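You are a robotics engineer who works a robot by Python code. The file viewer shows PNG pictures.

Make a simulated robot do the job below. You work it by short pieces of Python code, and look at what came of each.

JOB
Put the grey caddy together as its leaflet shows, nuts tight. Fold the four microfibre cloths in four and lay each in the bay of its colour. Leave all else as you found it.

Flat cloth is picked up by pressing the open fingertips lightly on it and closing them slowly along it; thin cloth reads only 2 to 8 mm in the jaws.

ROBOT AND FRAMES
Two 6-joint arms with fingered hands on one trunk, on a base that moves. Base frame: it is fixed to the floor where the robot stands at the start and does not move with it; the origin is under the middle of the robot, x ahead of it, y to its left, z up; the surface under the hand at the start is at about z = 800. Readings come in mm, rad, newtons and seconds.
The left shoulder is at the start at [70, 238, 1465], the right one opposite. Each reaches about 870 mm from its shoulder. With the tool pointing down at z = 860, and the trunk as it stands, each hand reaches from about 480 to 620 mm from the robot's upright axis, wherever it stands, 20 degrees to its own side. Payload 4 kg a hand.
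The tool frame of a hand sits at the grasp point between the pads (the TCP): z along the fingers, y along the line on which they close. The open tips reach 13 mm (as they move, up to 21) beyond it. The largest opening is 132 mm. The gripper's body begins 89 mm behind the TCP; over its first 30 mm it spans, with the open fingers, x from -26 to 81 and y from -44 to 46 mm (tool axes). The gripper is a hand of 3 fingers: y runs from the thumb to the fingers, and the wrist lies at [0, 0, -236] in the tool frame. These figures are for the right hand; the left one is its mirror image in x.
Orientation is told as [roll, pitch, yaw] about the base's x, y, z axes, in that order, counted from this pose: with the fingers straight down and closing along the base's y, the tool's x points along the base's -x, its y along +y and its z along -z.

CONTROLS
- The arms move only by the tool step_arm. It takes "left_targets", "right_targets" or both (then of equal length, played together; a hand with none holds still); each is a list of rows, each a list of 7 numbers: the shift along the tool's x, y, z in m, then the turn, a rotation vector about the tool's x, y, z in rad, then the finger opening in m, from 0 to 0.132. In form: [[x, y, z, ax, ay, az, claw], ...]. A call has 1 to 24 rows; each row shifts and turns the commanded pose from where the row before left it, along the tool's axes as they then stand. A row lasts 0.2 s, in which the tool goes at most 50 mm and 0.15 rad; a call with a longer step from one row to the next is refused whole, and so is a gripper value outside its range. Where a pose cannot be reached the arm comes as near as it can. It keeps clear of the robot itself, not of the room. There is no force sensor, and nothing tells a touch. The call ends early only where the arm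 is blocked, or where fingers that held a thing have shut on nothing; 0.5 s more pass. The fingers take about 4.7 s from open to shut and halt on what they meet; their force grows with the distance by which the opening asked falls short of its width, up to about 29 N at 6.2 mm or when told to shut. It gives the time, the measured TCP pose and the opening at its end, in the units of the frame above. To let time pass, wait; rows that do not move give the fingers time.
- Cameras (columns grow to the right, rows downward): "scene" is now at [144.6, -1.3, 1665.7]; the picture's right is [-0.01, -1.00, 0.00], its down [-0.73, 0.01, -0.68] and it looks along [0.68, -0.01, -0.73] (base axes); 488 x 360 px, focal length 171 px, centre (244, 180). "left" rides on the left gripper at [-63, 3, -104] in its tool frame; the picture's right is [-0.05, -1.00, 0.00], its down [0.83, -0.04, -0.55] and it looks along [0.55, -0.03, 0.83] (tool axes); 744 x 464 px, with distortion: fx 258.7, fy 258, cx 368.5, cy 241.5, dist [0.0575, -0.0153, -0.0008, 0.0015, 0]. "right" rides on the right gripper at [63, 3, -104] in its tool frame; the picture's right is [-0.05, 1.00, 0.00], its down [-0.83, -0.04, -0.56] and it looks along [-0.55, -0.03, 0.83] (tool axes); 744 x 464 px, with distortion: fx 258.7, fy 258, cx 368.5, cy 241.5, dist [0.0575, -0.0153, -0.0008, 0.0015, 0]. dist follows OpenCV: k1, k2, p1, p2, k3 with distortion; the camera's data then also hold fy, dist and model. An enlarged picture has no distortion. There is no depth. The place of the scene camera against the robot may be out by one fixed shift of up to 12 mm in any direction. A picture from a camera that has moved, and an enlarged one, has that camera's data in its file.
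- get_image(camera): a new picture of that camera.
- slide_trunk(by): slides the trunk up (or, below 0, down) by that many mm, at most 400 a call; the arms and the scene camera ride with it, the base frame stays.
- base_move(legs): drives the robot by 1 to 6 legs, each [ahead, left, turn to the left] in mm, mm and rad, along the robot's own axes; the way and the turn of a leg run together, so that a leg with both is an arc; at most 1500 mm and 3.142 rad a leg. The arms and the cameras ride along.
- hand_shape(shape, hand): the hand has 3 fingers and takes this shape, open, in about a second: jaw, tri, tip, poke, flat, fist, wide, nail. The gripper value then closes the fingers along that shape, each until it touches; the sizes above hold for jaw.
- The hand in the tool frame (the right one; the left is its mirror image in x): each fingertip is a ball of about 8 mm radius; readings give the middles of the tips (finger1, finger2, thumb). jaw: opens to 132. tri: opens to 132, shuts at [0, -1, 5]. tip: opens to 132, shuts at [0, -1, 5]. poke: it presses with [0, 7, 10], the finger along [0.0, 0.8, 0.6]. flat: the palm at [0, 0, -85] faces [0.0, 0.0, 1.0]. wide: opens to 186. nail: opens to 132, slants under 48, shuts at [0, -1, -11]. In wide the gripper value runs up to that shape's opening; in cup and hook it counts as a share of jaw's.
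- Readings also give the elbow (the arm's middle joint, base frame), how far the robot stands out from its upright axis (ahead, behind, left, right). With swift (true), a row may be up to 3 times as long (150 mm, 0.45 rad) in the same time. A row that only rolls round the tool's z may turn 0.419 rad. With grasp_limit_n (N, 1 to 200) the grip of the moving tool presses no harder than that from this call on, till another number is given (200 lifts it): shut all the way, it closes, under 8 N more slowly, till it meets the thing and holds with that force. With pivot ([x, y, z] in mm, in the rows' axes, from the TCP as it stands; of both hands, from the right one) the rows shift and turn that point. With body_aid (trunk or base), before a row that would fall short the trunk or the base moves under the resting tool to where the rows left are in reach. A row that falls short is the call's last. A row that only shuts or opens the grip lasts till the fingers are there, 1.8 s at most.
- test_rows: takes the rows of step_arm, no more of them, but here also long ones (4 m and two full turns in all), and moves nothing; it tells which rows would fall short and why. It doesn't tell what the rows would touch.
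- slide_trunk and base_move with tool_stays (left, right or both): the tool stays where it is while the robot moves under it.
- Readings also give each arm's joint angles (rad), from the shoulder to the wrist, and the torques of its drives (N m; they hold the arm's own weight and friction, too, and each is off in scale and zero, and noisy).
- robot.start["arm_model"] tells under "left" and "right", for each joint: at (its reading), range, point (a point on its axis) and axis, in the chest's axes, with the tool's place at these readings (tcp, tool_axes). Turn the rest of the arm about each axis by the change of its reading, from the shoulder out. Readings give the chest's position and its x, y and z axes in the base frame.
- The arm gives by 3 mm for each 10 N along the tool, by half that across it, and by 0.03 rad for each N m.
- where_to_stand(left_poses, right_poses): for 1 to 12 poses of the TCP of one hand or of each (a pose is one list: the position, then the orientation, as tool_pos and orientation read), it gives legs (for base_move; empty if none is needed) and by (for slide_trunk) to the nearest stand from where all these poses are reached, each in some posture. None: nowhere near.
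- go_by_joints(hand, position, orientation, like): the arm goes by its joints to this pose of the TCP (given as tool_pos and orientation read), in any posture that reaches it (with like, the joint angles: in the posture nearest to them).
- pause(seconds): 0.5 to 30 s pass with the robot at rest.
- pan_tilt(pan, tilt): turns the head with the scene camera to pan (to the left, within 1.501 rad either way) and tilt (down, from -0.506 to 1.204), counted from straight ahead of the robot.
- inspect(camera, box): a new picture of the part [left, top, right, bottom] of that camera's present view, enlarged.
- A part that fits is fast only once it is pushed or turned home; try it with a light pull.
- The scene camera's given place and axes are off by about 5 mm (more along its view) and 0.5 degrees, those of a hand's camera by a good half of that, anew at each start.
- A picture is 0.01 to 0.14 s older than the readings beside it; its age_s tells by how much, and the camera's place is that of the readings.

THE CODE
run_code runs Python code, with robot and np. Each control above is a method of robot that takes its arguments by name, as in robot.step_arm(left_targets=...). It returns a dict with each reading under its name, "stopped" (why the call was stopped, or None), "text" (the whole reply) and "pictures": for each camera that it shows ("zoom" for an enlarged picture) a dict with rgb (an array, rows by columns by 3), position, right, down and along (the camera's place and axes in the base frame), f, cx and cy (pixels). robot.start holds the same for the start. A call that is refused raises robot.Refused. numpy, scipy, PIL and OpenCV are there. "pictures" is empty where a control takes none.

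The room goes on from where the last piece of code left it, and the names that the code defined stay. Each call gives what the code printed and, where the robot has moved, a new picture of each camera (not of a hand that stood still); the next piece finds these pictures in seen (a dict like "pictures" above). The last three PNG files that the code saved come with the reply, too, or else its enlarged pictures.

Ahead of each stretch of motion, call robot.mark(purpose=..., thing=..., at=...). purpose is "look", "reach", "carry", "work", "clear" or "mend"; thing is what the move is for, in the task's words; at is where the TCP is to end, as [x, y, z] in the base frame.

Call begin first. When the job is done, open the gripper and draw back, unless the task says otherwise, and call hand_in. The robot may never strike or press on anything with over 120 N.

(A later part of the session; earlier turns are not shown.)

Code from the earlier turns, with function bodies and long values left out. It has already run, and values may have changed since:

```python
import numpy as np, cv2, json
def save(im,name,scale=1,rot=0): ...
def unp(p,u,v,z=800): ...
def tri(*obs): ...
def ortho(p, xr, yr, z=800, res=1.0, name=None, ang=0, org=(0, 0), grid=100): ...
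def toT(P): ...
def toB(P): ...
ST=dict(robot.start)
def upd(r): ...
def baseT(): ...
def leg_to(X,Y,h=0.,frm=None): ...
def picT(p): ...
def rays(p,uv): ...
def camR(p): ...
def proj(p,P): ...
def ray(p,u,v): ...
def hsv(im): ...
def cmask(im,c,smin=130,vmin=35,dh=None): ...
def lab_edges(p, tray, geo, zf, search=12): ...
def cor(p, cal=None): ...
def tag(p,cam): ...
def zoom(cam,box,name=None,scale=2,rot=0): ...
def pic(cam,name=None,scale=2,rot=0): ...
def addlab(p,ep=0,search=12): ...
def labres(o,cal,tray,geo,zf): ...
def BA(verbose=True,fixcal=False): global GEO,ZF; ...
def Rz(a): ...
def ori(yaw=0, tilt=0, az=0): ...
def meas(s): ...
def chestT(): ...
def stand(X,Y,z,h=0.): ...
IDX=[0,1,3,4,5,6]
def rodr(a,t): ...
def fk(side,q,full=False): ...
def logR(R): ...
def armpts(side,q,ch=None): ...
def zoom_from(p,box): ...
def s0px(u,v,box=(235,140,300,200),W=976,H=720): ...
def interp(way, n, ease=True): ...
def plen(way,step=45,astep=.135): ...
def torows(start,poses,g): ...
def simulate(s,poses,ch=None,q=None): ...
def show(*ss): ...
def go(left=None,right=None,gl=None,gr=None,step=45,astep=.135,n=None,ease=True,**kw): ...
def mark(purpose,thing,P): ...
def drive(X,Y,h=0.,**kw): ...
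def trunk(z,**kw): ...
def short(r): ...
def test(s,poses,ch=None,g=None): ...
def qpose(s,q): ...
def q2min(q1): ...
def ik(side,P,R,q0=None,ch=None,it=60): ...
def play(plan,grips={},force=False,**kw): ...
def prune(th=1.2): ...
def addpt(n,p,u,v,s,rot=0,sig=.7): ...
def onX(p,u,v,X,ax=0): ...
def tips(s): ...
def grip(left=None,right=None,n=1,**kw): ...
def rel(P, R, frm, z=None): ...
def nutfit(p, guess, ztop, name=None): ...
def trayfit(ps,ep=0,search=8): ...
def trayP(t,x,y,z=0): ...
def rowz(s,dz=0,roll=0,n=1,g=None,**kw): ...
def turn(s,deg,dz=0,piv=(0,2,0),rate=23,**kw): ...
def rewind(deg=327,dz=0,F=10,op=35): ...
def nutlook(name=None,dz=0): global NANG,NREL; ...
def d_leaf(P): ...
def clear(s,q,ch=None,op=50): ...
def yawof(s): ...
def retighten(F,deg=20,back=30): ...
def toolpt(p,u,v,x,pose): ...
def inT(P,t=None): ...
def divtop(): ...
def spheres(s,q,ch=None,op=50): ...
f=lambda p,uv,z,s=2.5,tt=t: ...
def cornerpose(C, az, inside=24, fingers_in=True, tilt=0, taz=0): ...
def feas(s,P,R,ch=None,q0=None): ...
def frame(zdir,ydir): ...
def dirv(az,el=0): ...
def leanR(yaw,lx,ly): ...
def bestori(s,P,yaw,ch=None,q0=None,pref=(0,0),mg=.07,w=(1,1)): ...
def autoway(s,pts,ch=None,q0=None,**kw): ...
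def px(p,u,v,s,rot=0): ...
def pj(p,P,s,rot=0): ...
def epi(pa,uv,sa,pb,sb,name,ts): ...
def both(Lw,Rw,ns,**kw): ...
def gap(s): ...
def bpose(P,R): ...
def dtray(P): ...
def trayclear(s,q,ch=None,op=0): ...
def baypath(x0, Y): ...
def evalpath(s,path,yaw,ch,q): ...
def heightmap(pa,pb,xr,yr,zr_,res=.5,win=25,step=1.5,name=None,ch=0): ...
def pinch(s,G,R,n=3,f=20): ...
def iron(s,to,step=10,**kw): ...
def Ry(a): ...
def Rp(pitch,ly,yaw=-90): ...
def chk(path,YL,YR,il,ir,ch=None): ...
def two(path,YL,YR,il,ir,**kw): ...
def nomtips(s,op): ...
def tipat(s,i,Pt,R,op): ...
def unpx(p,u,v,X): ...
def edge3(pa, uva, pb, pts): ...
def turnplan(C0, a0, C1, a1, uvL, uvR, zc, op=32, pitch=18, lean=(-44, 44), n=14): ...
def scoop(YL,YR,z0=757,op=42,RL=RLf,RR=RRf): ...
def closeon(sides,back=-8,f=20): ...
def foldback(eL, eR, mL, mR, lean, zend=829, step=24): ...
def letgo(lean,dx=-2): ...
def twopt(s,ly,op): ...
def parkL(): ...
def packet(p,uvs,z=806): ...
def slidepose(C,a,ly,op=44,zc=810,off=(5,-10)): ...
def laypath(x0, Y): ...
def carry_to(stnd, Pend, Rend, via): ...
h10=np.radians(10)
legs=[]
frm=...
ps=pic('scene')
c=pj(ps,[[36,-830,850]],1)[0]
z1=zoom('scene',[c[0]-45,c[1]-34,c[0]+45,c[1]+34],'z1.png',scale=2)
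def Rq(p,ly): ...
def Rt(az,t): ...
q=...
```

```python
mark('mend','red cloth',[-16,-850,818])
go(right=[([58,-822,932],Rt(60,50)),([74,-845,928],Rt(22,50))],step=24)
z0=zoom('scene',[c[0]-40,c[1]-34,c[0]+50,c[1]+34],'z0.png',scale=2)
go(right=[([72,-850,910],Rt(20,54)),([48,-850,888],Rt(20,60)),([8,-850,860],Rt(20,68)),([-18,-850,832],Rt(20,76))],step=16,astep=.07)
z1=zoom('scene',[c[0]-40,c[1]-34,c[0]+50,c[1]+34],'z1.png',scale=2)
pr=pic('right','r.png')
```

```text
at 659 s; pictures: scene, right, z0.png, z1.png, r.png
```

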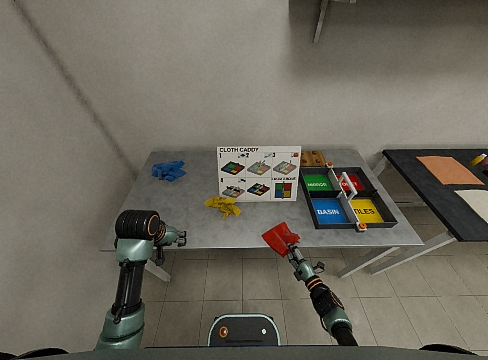

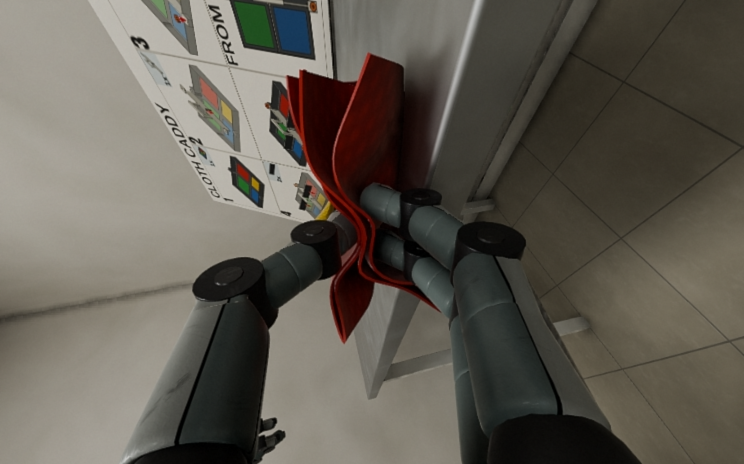

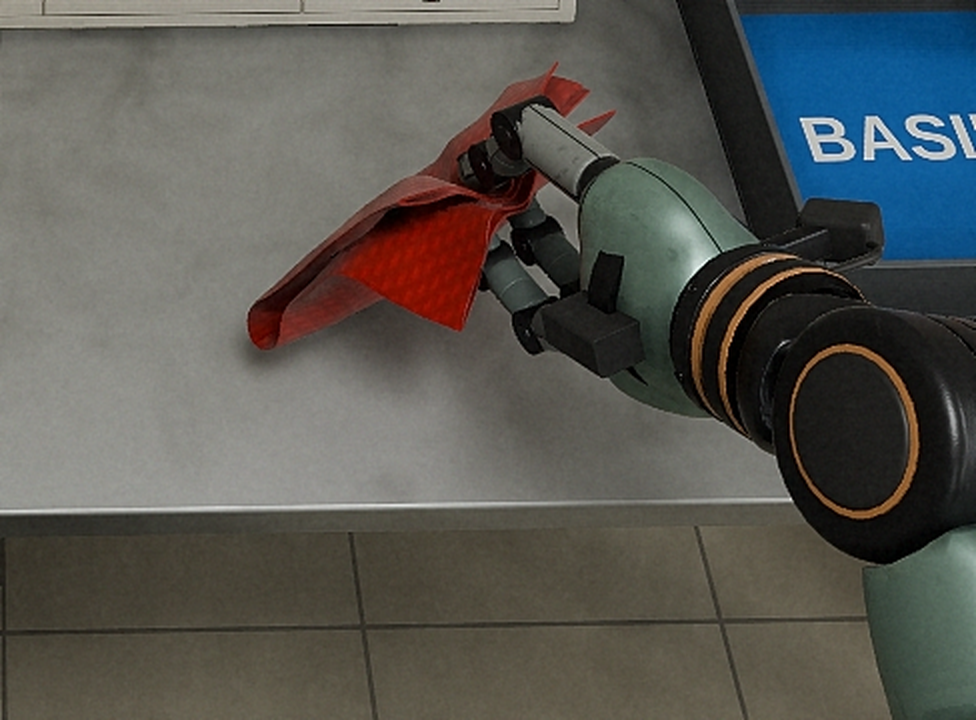

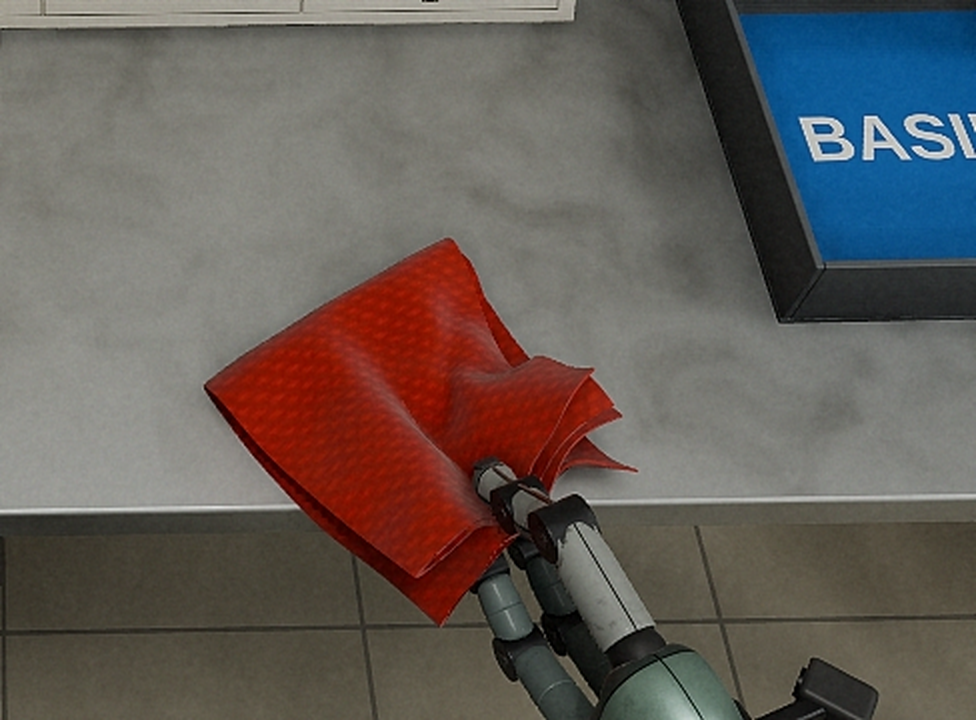

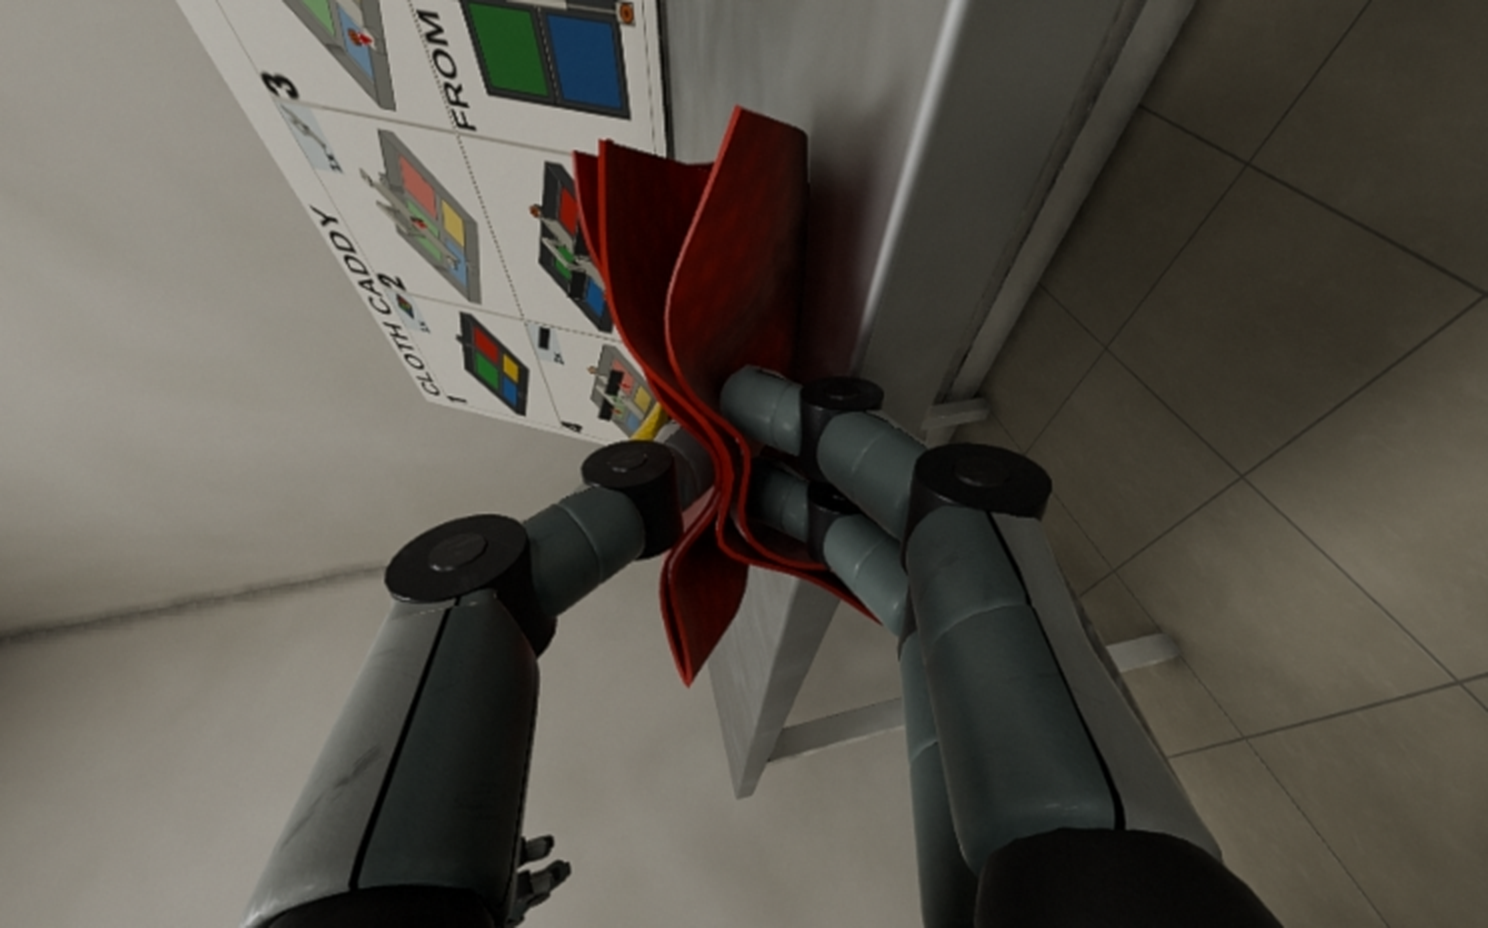

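```python
mark('clear','red cloth',[-10,-850,880])
go(right=[([-24,-851,816],Rt(20,78))],n=2)
go(right=[([-25,-851,816],Rt(20,78))],n=3,gr=[8,14,20])
go(right=[([-58,-863,816],Rt(20,76)),([-55,-865,870],Rt(35,55)),([10,-845,885],Rt(70,28))],gr=44)
z1=zoom('scene',[c[0]-40,c[1]-30,c[0]+40,c[1]+30],'z1.png',scale=2)
pr=pic('right','r.png')
```

```text
at 664 s; pictures: scene, right, z1.png, r.png
```

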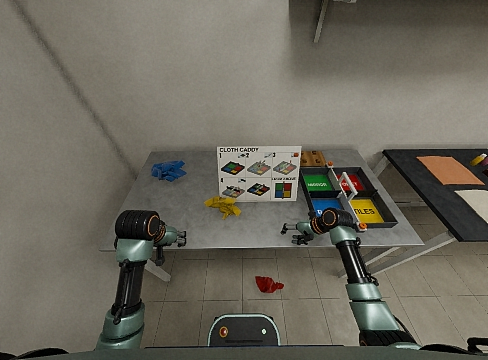

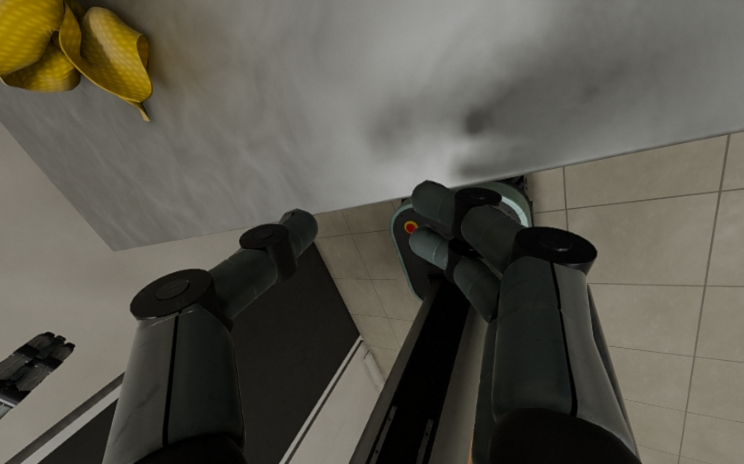

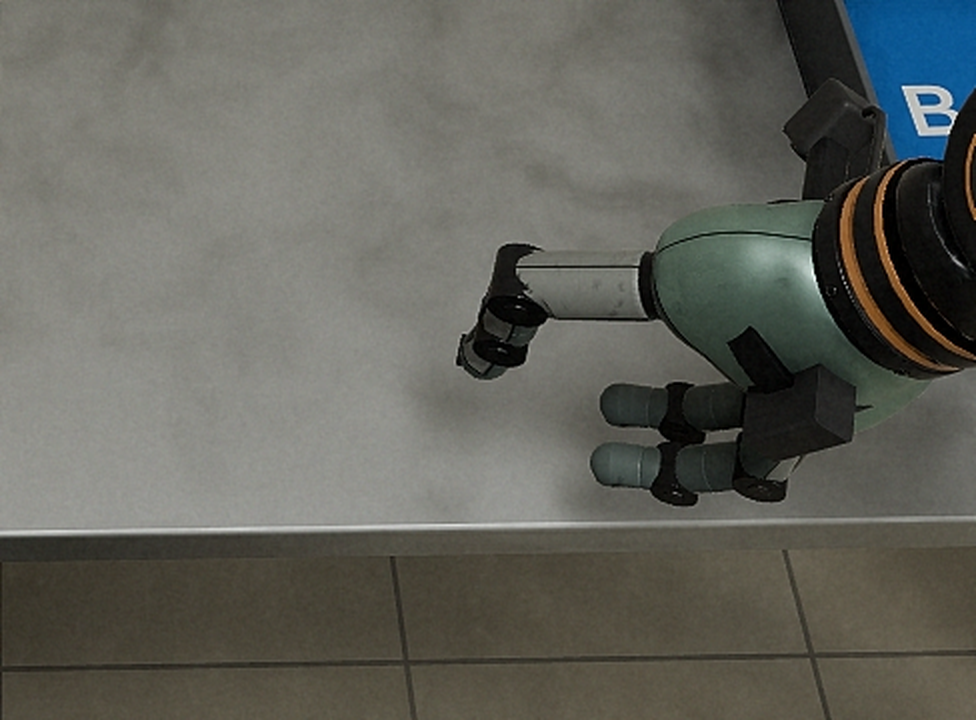

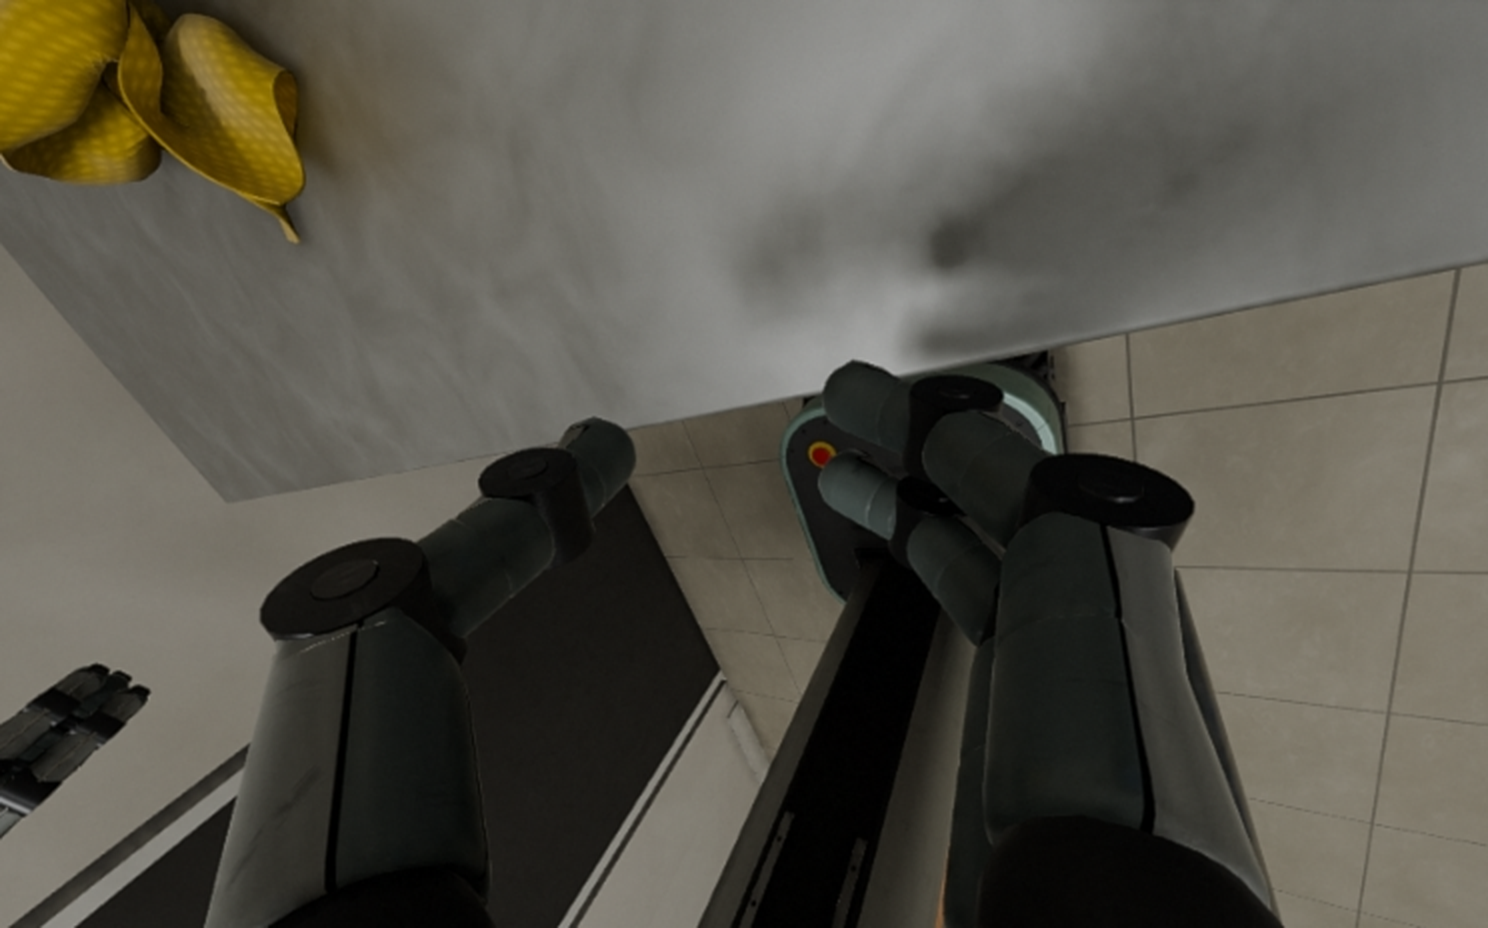

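```python
zf=zoom('scene',[245,265,293,301],'zf.png',scale=2)
ps=pic('scene','s.png')
print(unp(ps,268,284,15),unp(ps,256,278,5),unp(ps,283,284,5))
print({k:ST[k] for k in ST if 'stand' in k or 'chest' in k or 'trunk' in k})
print(ST['text'][:1800] if 'text' in ST else '')
```

```text
[ -13.5 -847.3   15. ] [  32.4 -755.1    5. ] [ -13.6 -968.9    5. ]
{'trunk travel left (down, up)': [-846.0, 94.0], 'stands out': [520.0, 270.0, 310.0, 360.0], 'chest position': [120.7, -510.4, 1399.9], 'chest axes': [[0.8604, 0.5095, -0.0016], [-0.5095, 0.8604, 0.0], [0.0014, 0.0008, 1.0]]}
taken
at 664 s; pictures: zf.png, s.png
```

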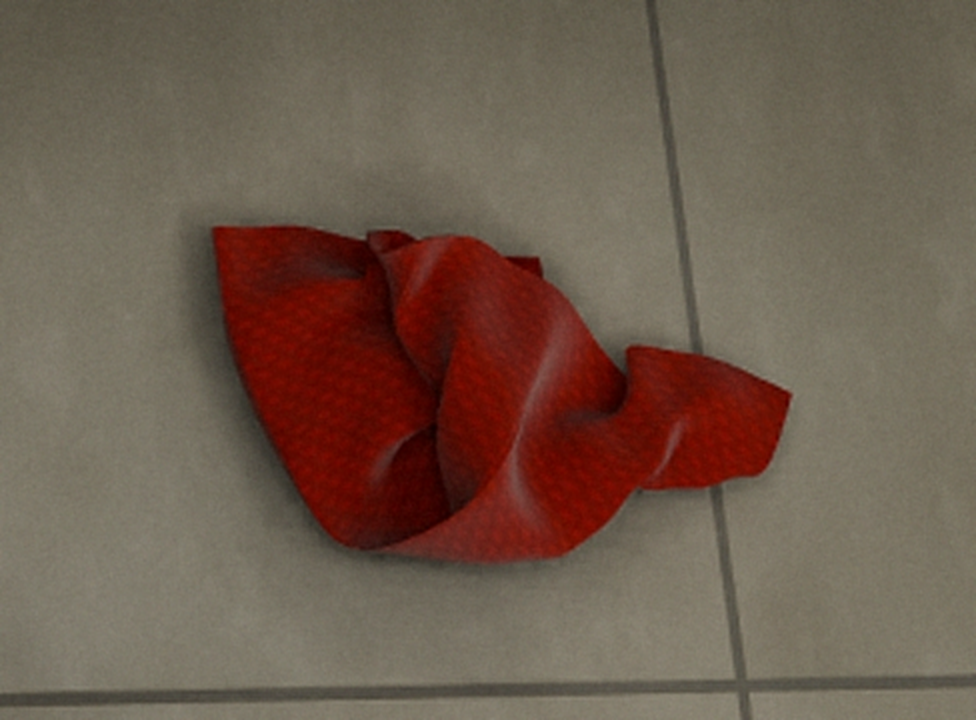

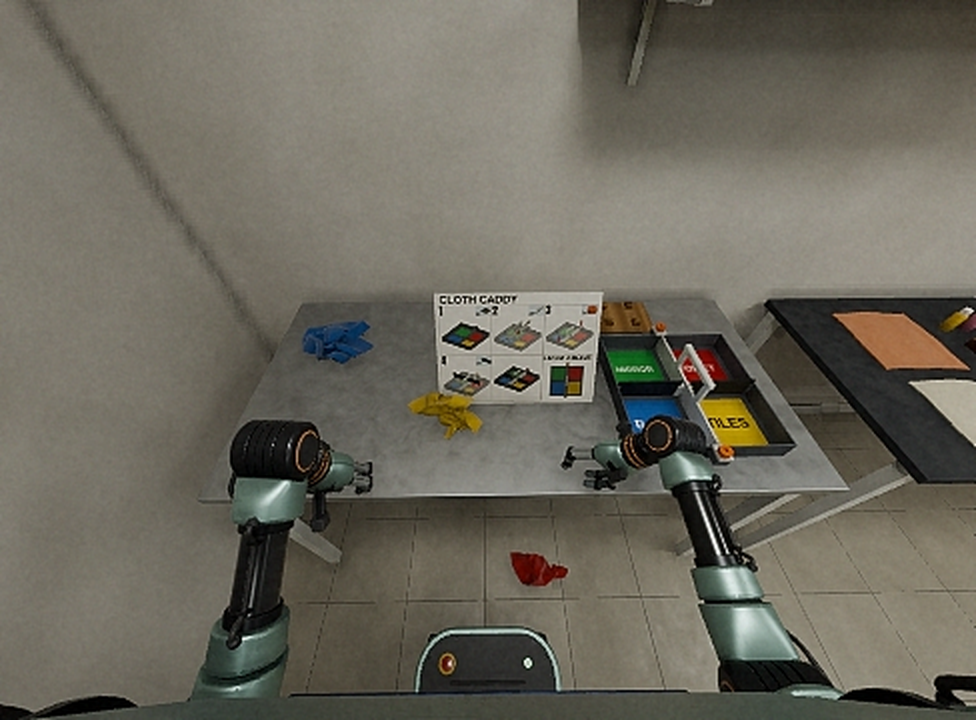

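```python
mark('mend','red cloth',[-130,-1050,120])
drive(-590,-858,0.)
show()
trunk(1005);trunk(610)
show()
ps=pic('scene','s.png');cf=pj(ps,[[-10,-858,10]],1)[0];print(cf)
zf=zoom('scene',[cf[0]-44,cf[1]-33,cf[0]+44,cf[1]+33],'zf.png',scale=2)
```

```text
base [-591.596, -858.508, -0.001]
left [-204.7 -614.3  984.4] rpy [   2.2   11.8 -170.2] grip 20.6 q [-0.16, 0.07, 2.27, 0.07, -1.9, -1.35]
right [ -141.5 -1057.4   885.2] rpy [-28.1   0.1 160.2] grip 43.0 q [-0.02, 0.21, 1.71, 0.66, -1.5, 1.95]
left [-205.1 -614.4  195. ] rpy [   2.2   11.8 -170.2] grip 20.6 q [-0.16, 0.07, 2.27, 0.07, -1.9, -1.35]
right [ -142.  -1057.2    96.1] rpy [-28.1   0.1 160.2] grip 43.0 q [-0.01, 0.21, 1.71, 0.66, -1.51, 1.95]
[242. 218.]
at 678 s; pictures: scene, right, left, s.png, zf.png
```

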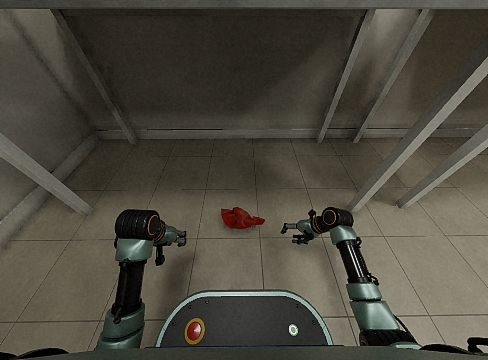

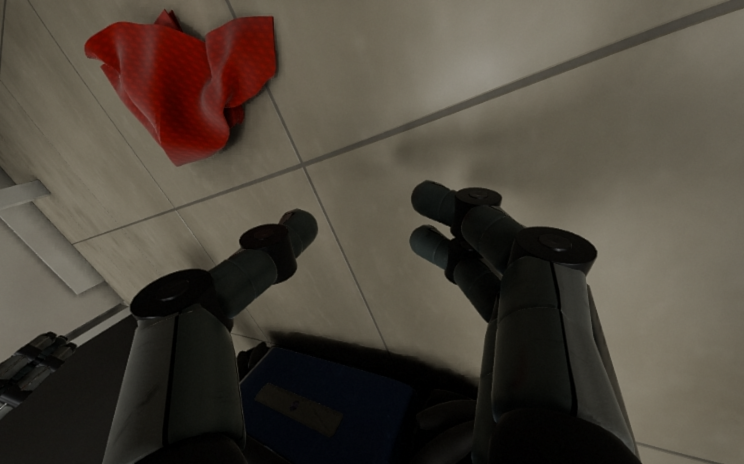

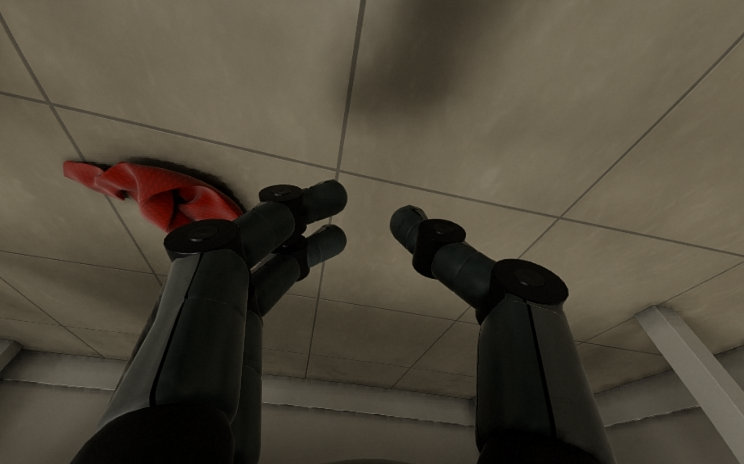

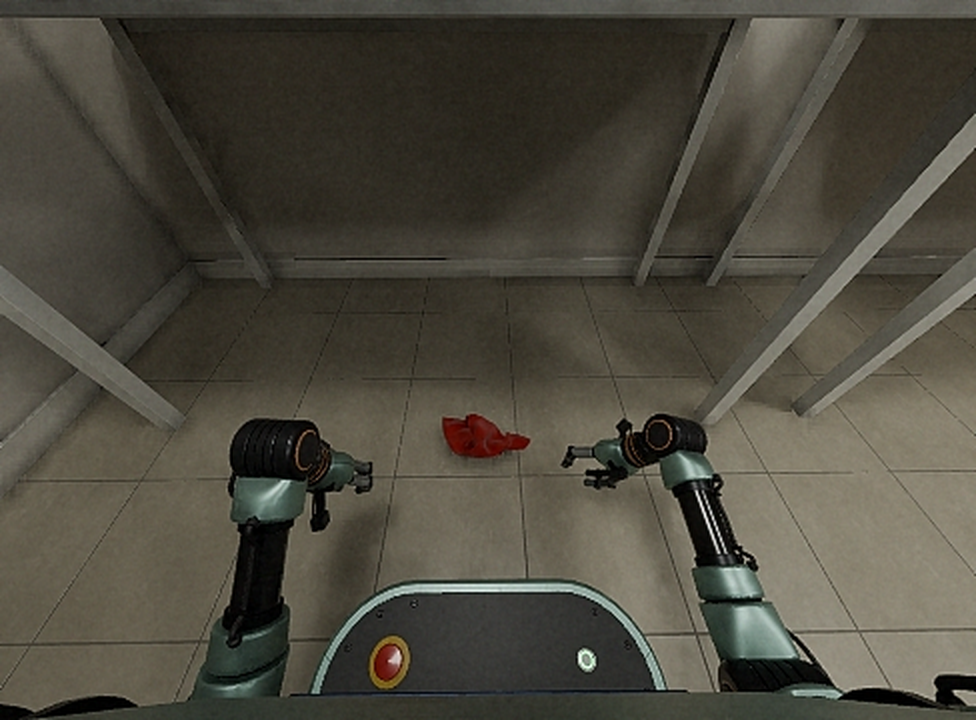

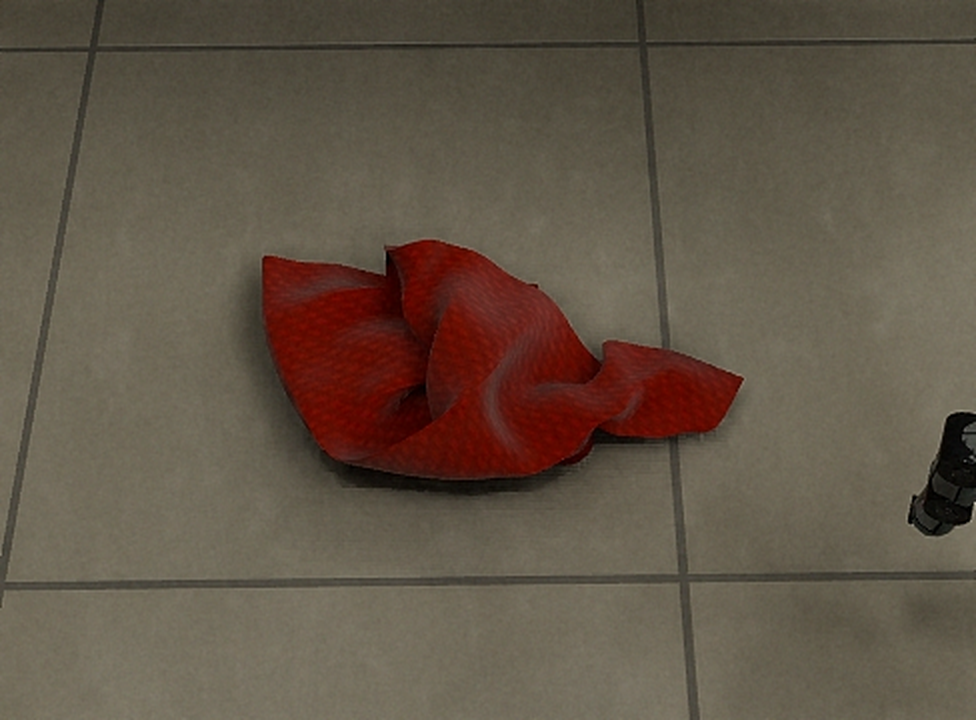

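```python
zf=zoom('scene',[cf[0]-26,cf[1]-20,cf[0]+28,cf[1]+20],'zf.png',scale=2)
zr=zoom('right',[70,0,290,175],'zr.png',scale=2)
zl=zoom('left',[50,130,270,270],'zl.png',scale=2)
```

```text
at 678 s; pictures: zf.png, zr.png, zl.png
```

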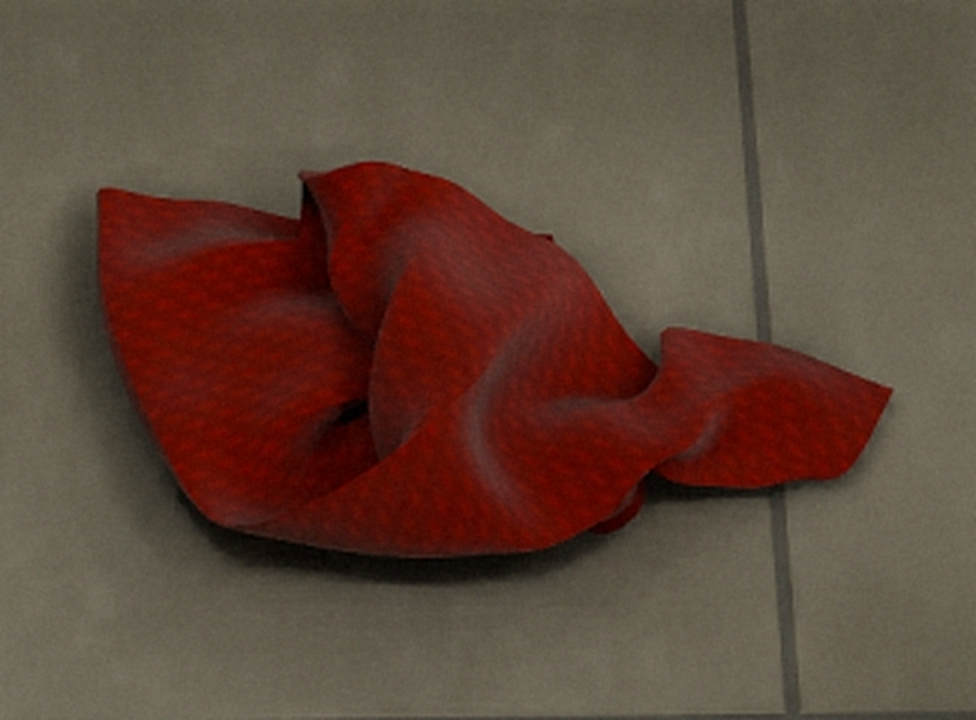

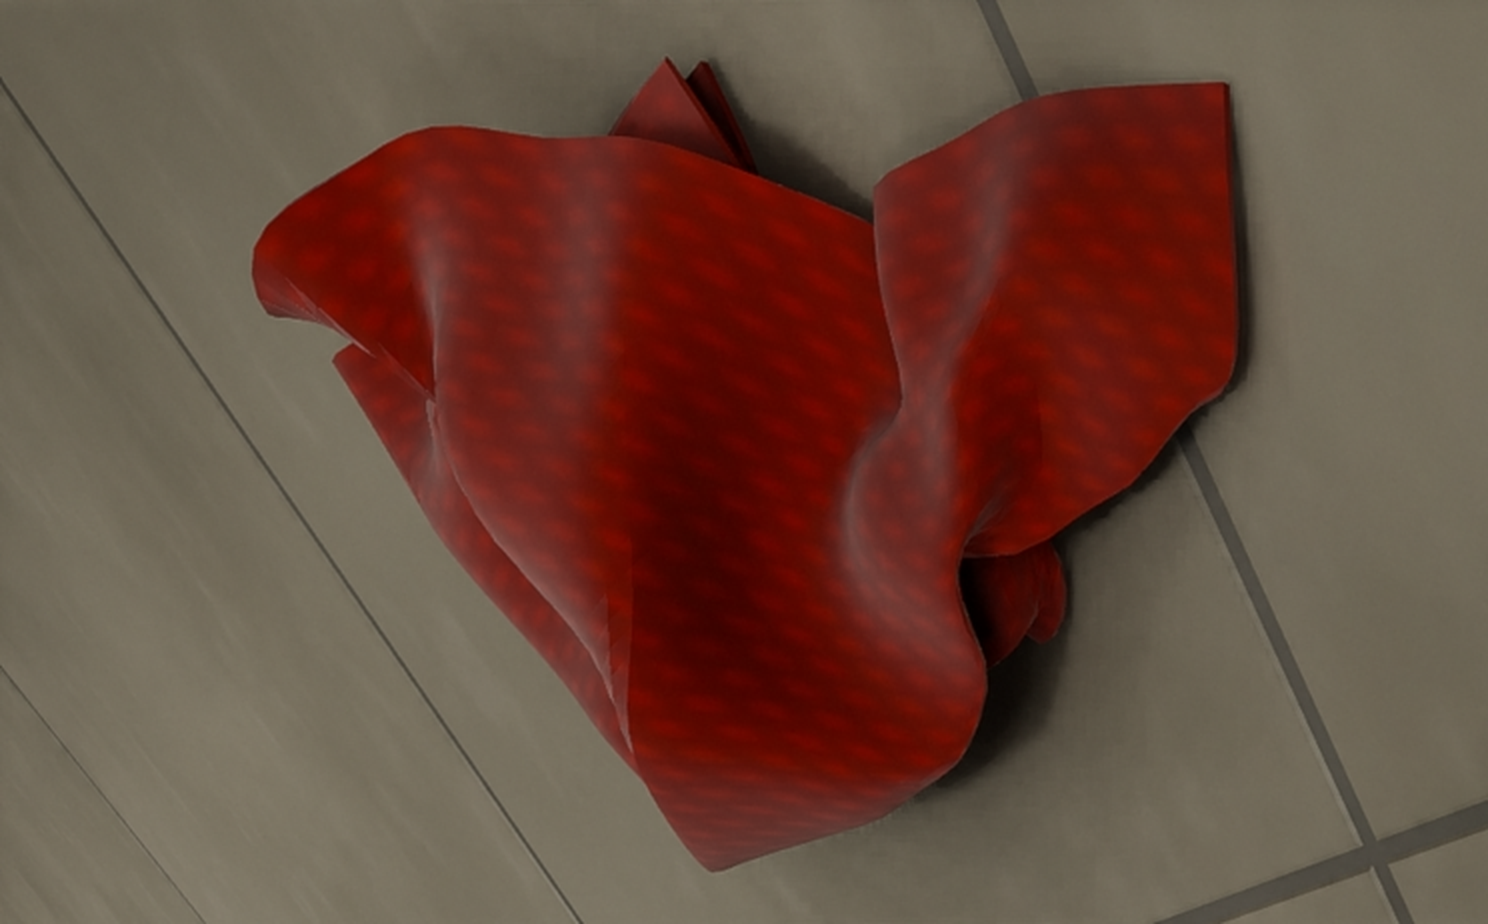

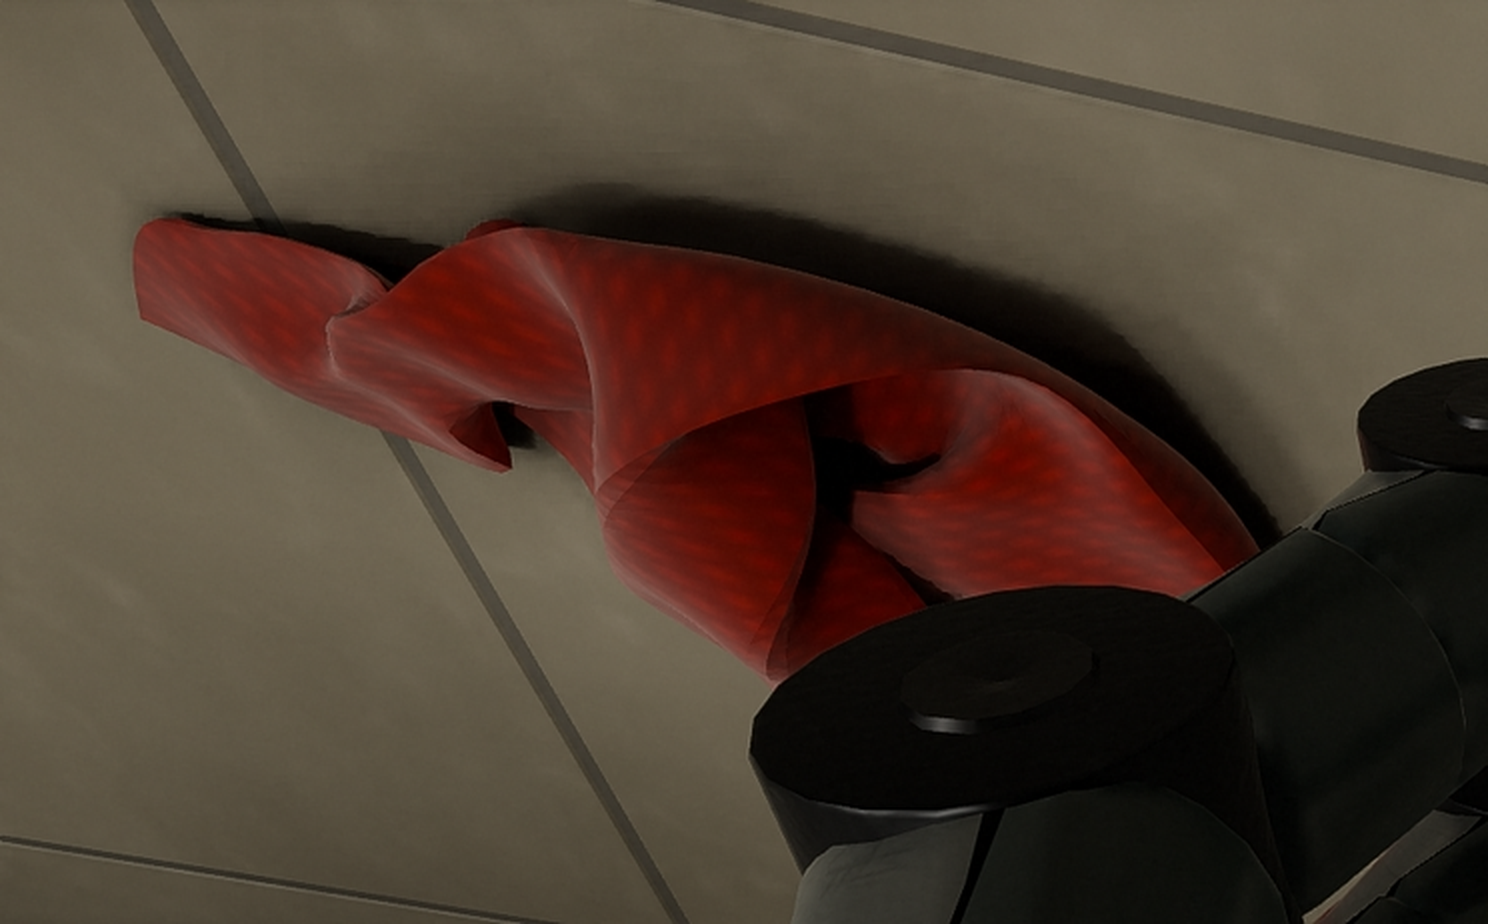

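```python
show();print(baseT(),ST['chest position'])
ps=pic('scene','a.png',2);pl=pic('left','b.png',1.5);pr=pic('right','c.png',1.5)
```

```text
left [-205.1 -614.4  195. ] rpy [   2.2   11.8 -170.2] grip 20.6 q [-0.16, 0.07, 2.27, 0.07, -1.9, -1.35]
right [ -142.  -1057.2    96.1] rpy [-28.1   0.1 160.2] grip 43.0 q [-0.01, 0.21, 1.71, 0.66, -1.51, 1.95]
[-591.6 -858.5   -0. ] [100.1, -772.6, 609.3]
at 678 s; pictures: a.png, b.png, c.png
```

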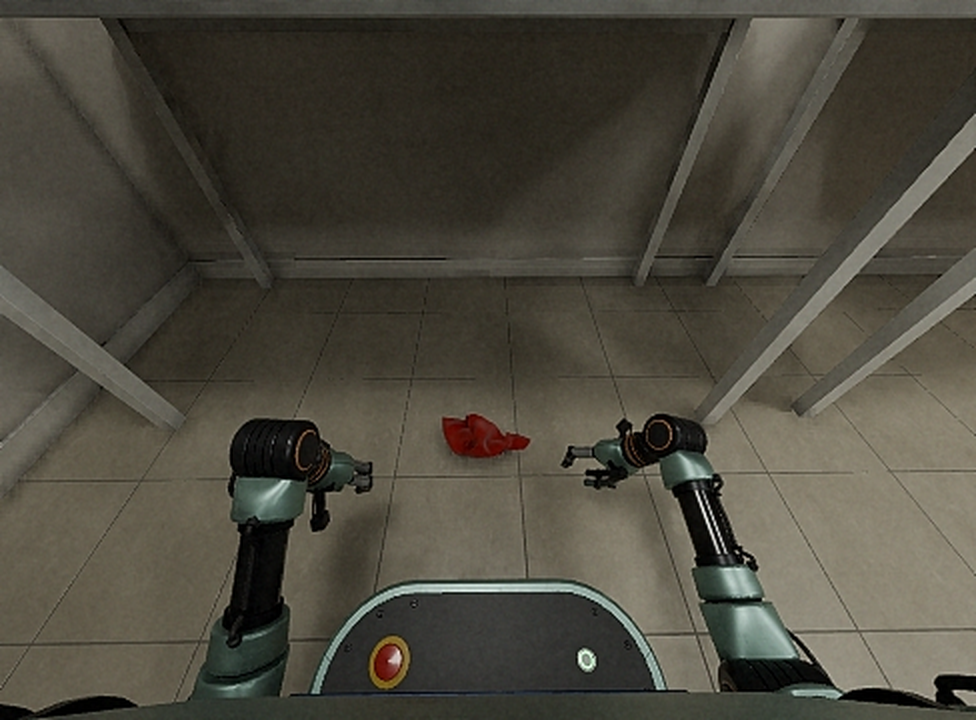

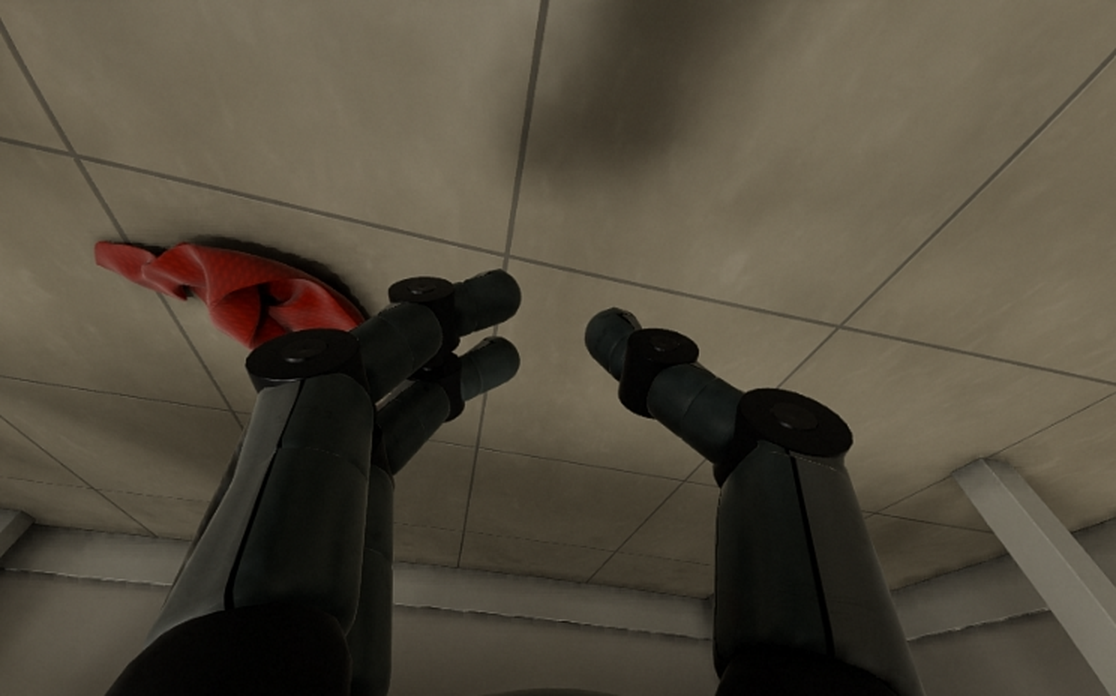

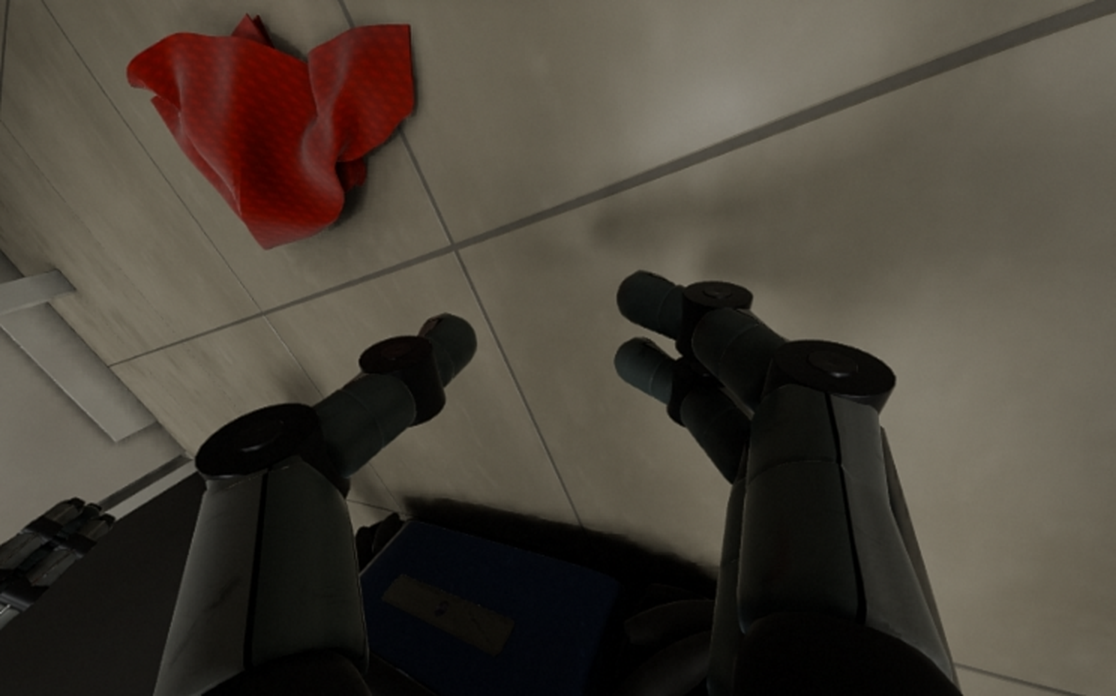

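```python
zr=zoom('right',(60,0,300,180),'a.png',2);zf=zoom('scene',(210,190,280,242),'b.png',2);zl=zoom('left',(50,140,260,250),'c.png',2)
print(zr['rgb'].shape,zf['rgb'].shape,zl['rgb'].shape)
```

```text
(462, 744, 3) (360, 488, 3) (462, 744, 3)
at 678 s; pictures: a.png, b.png, c.png
```

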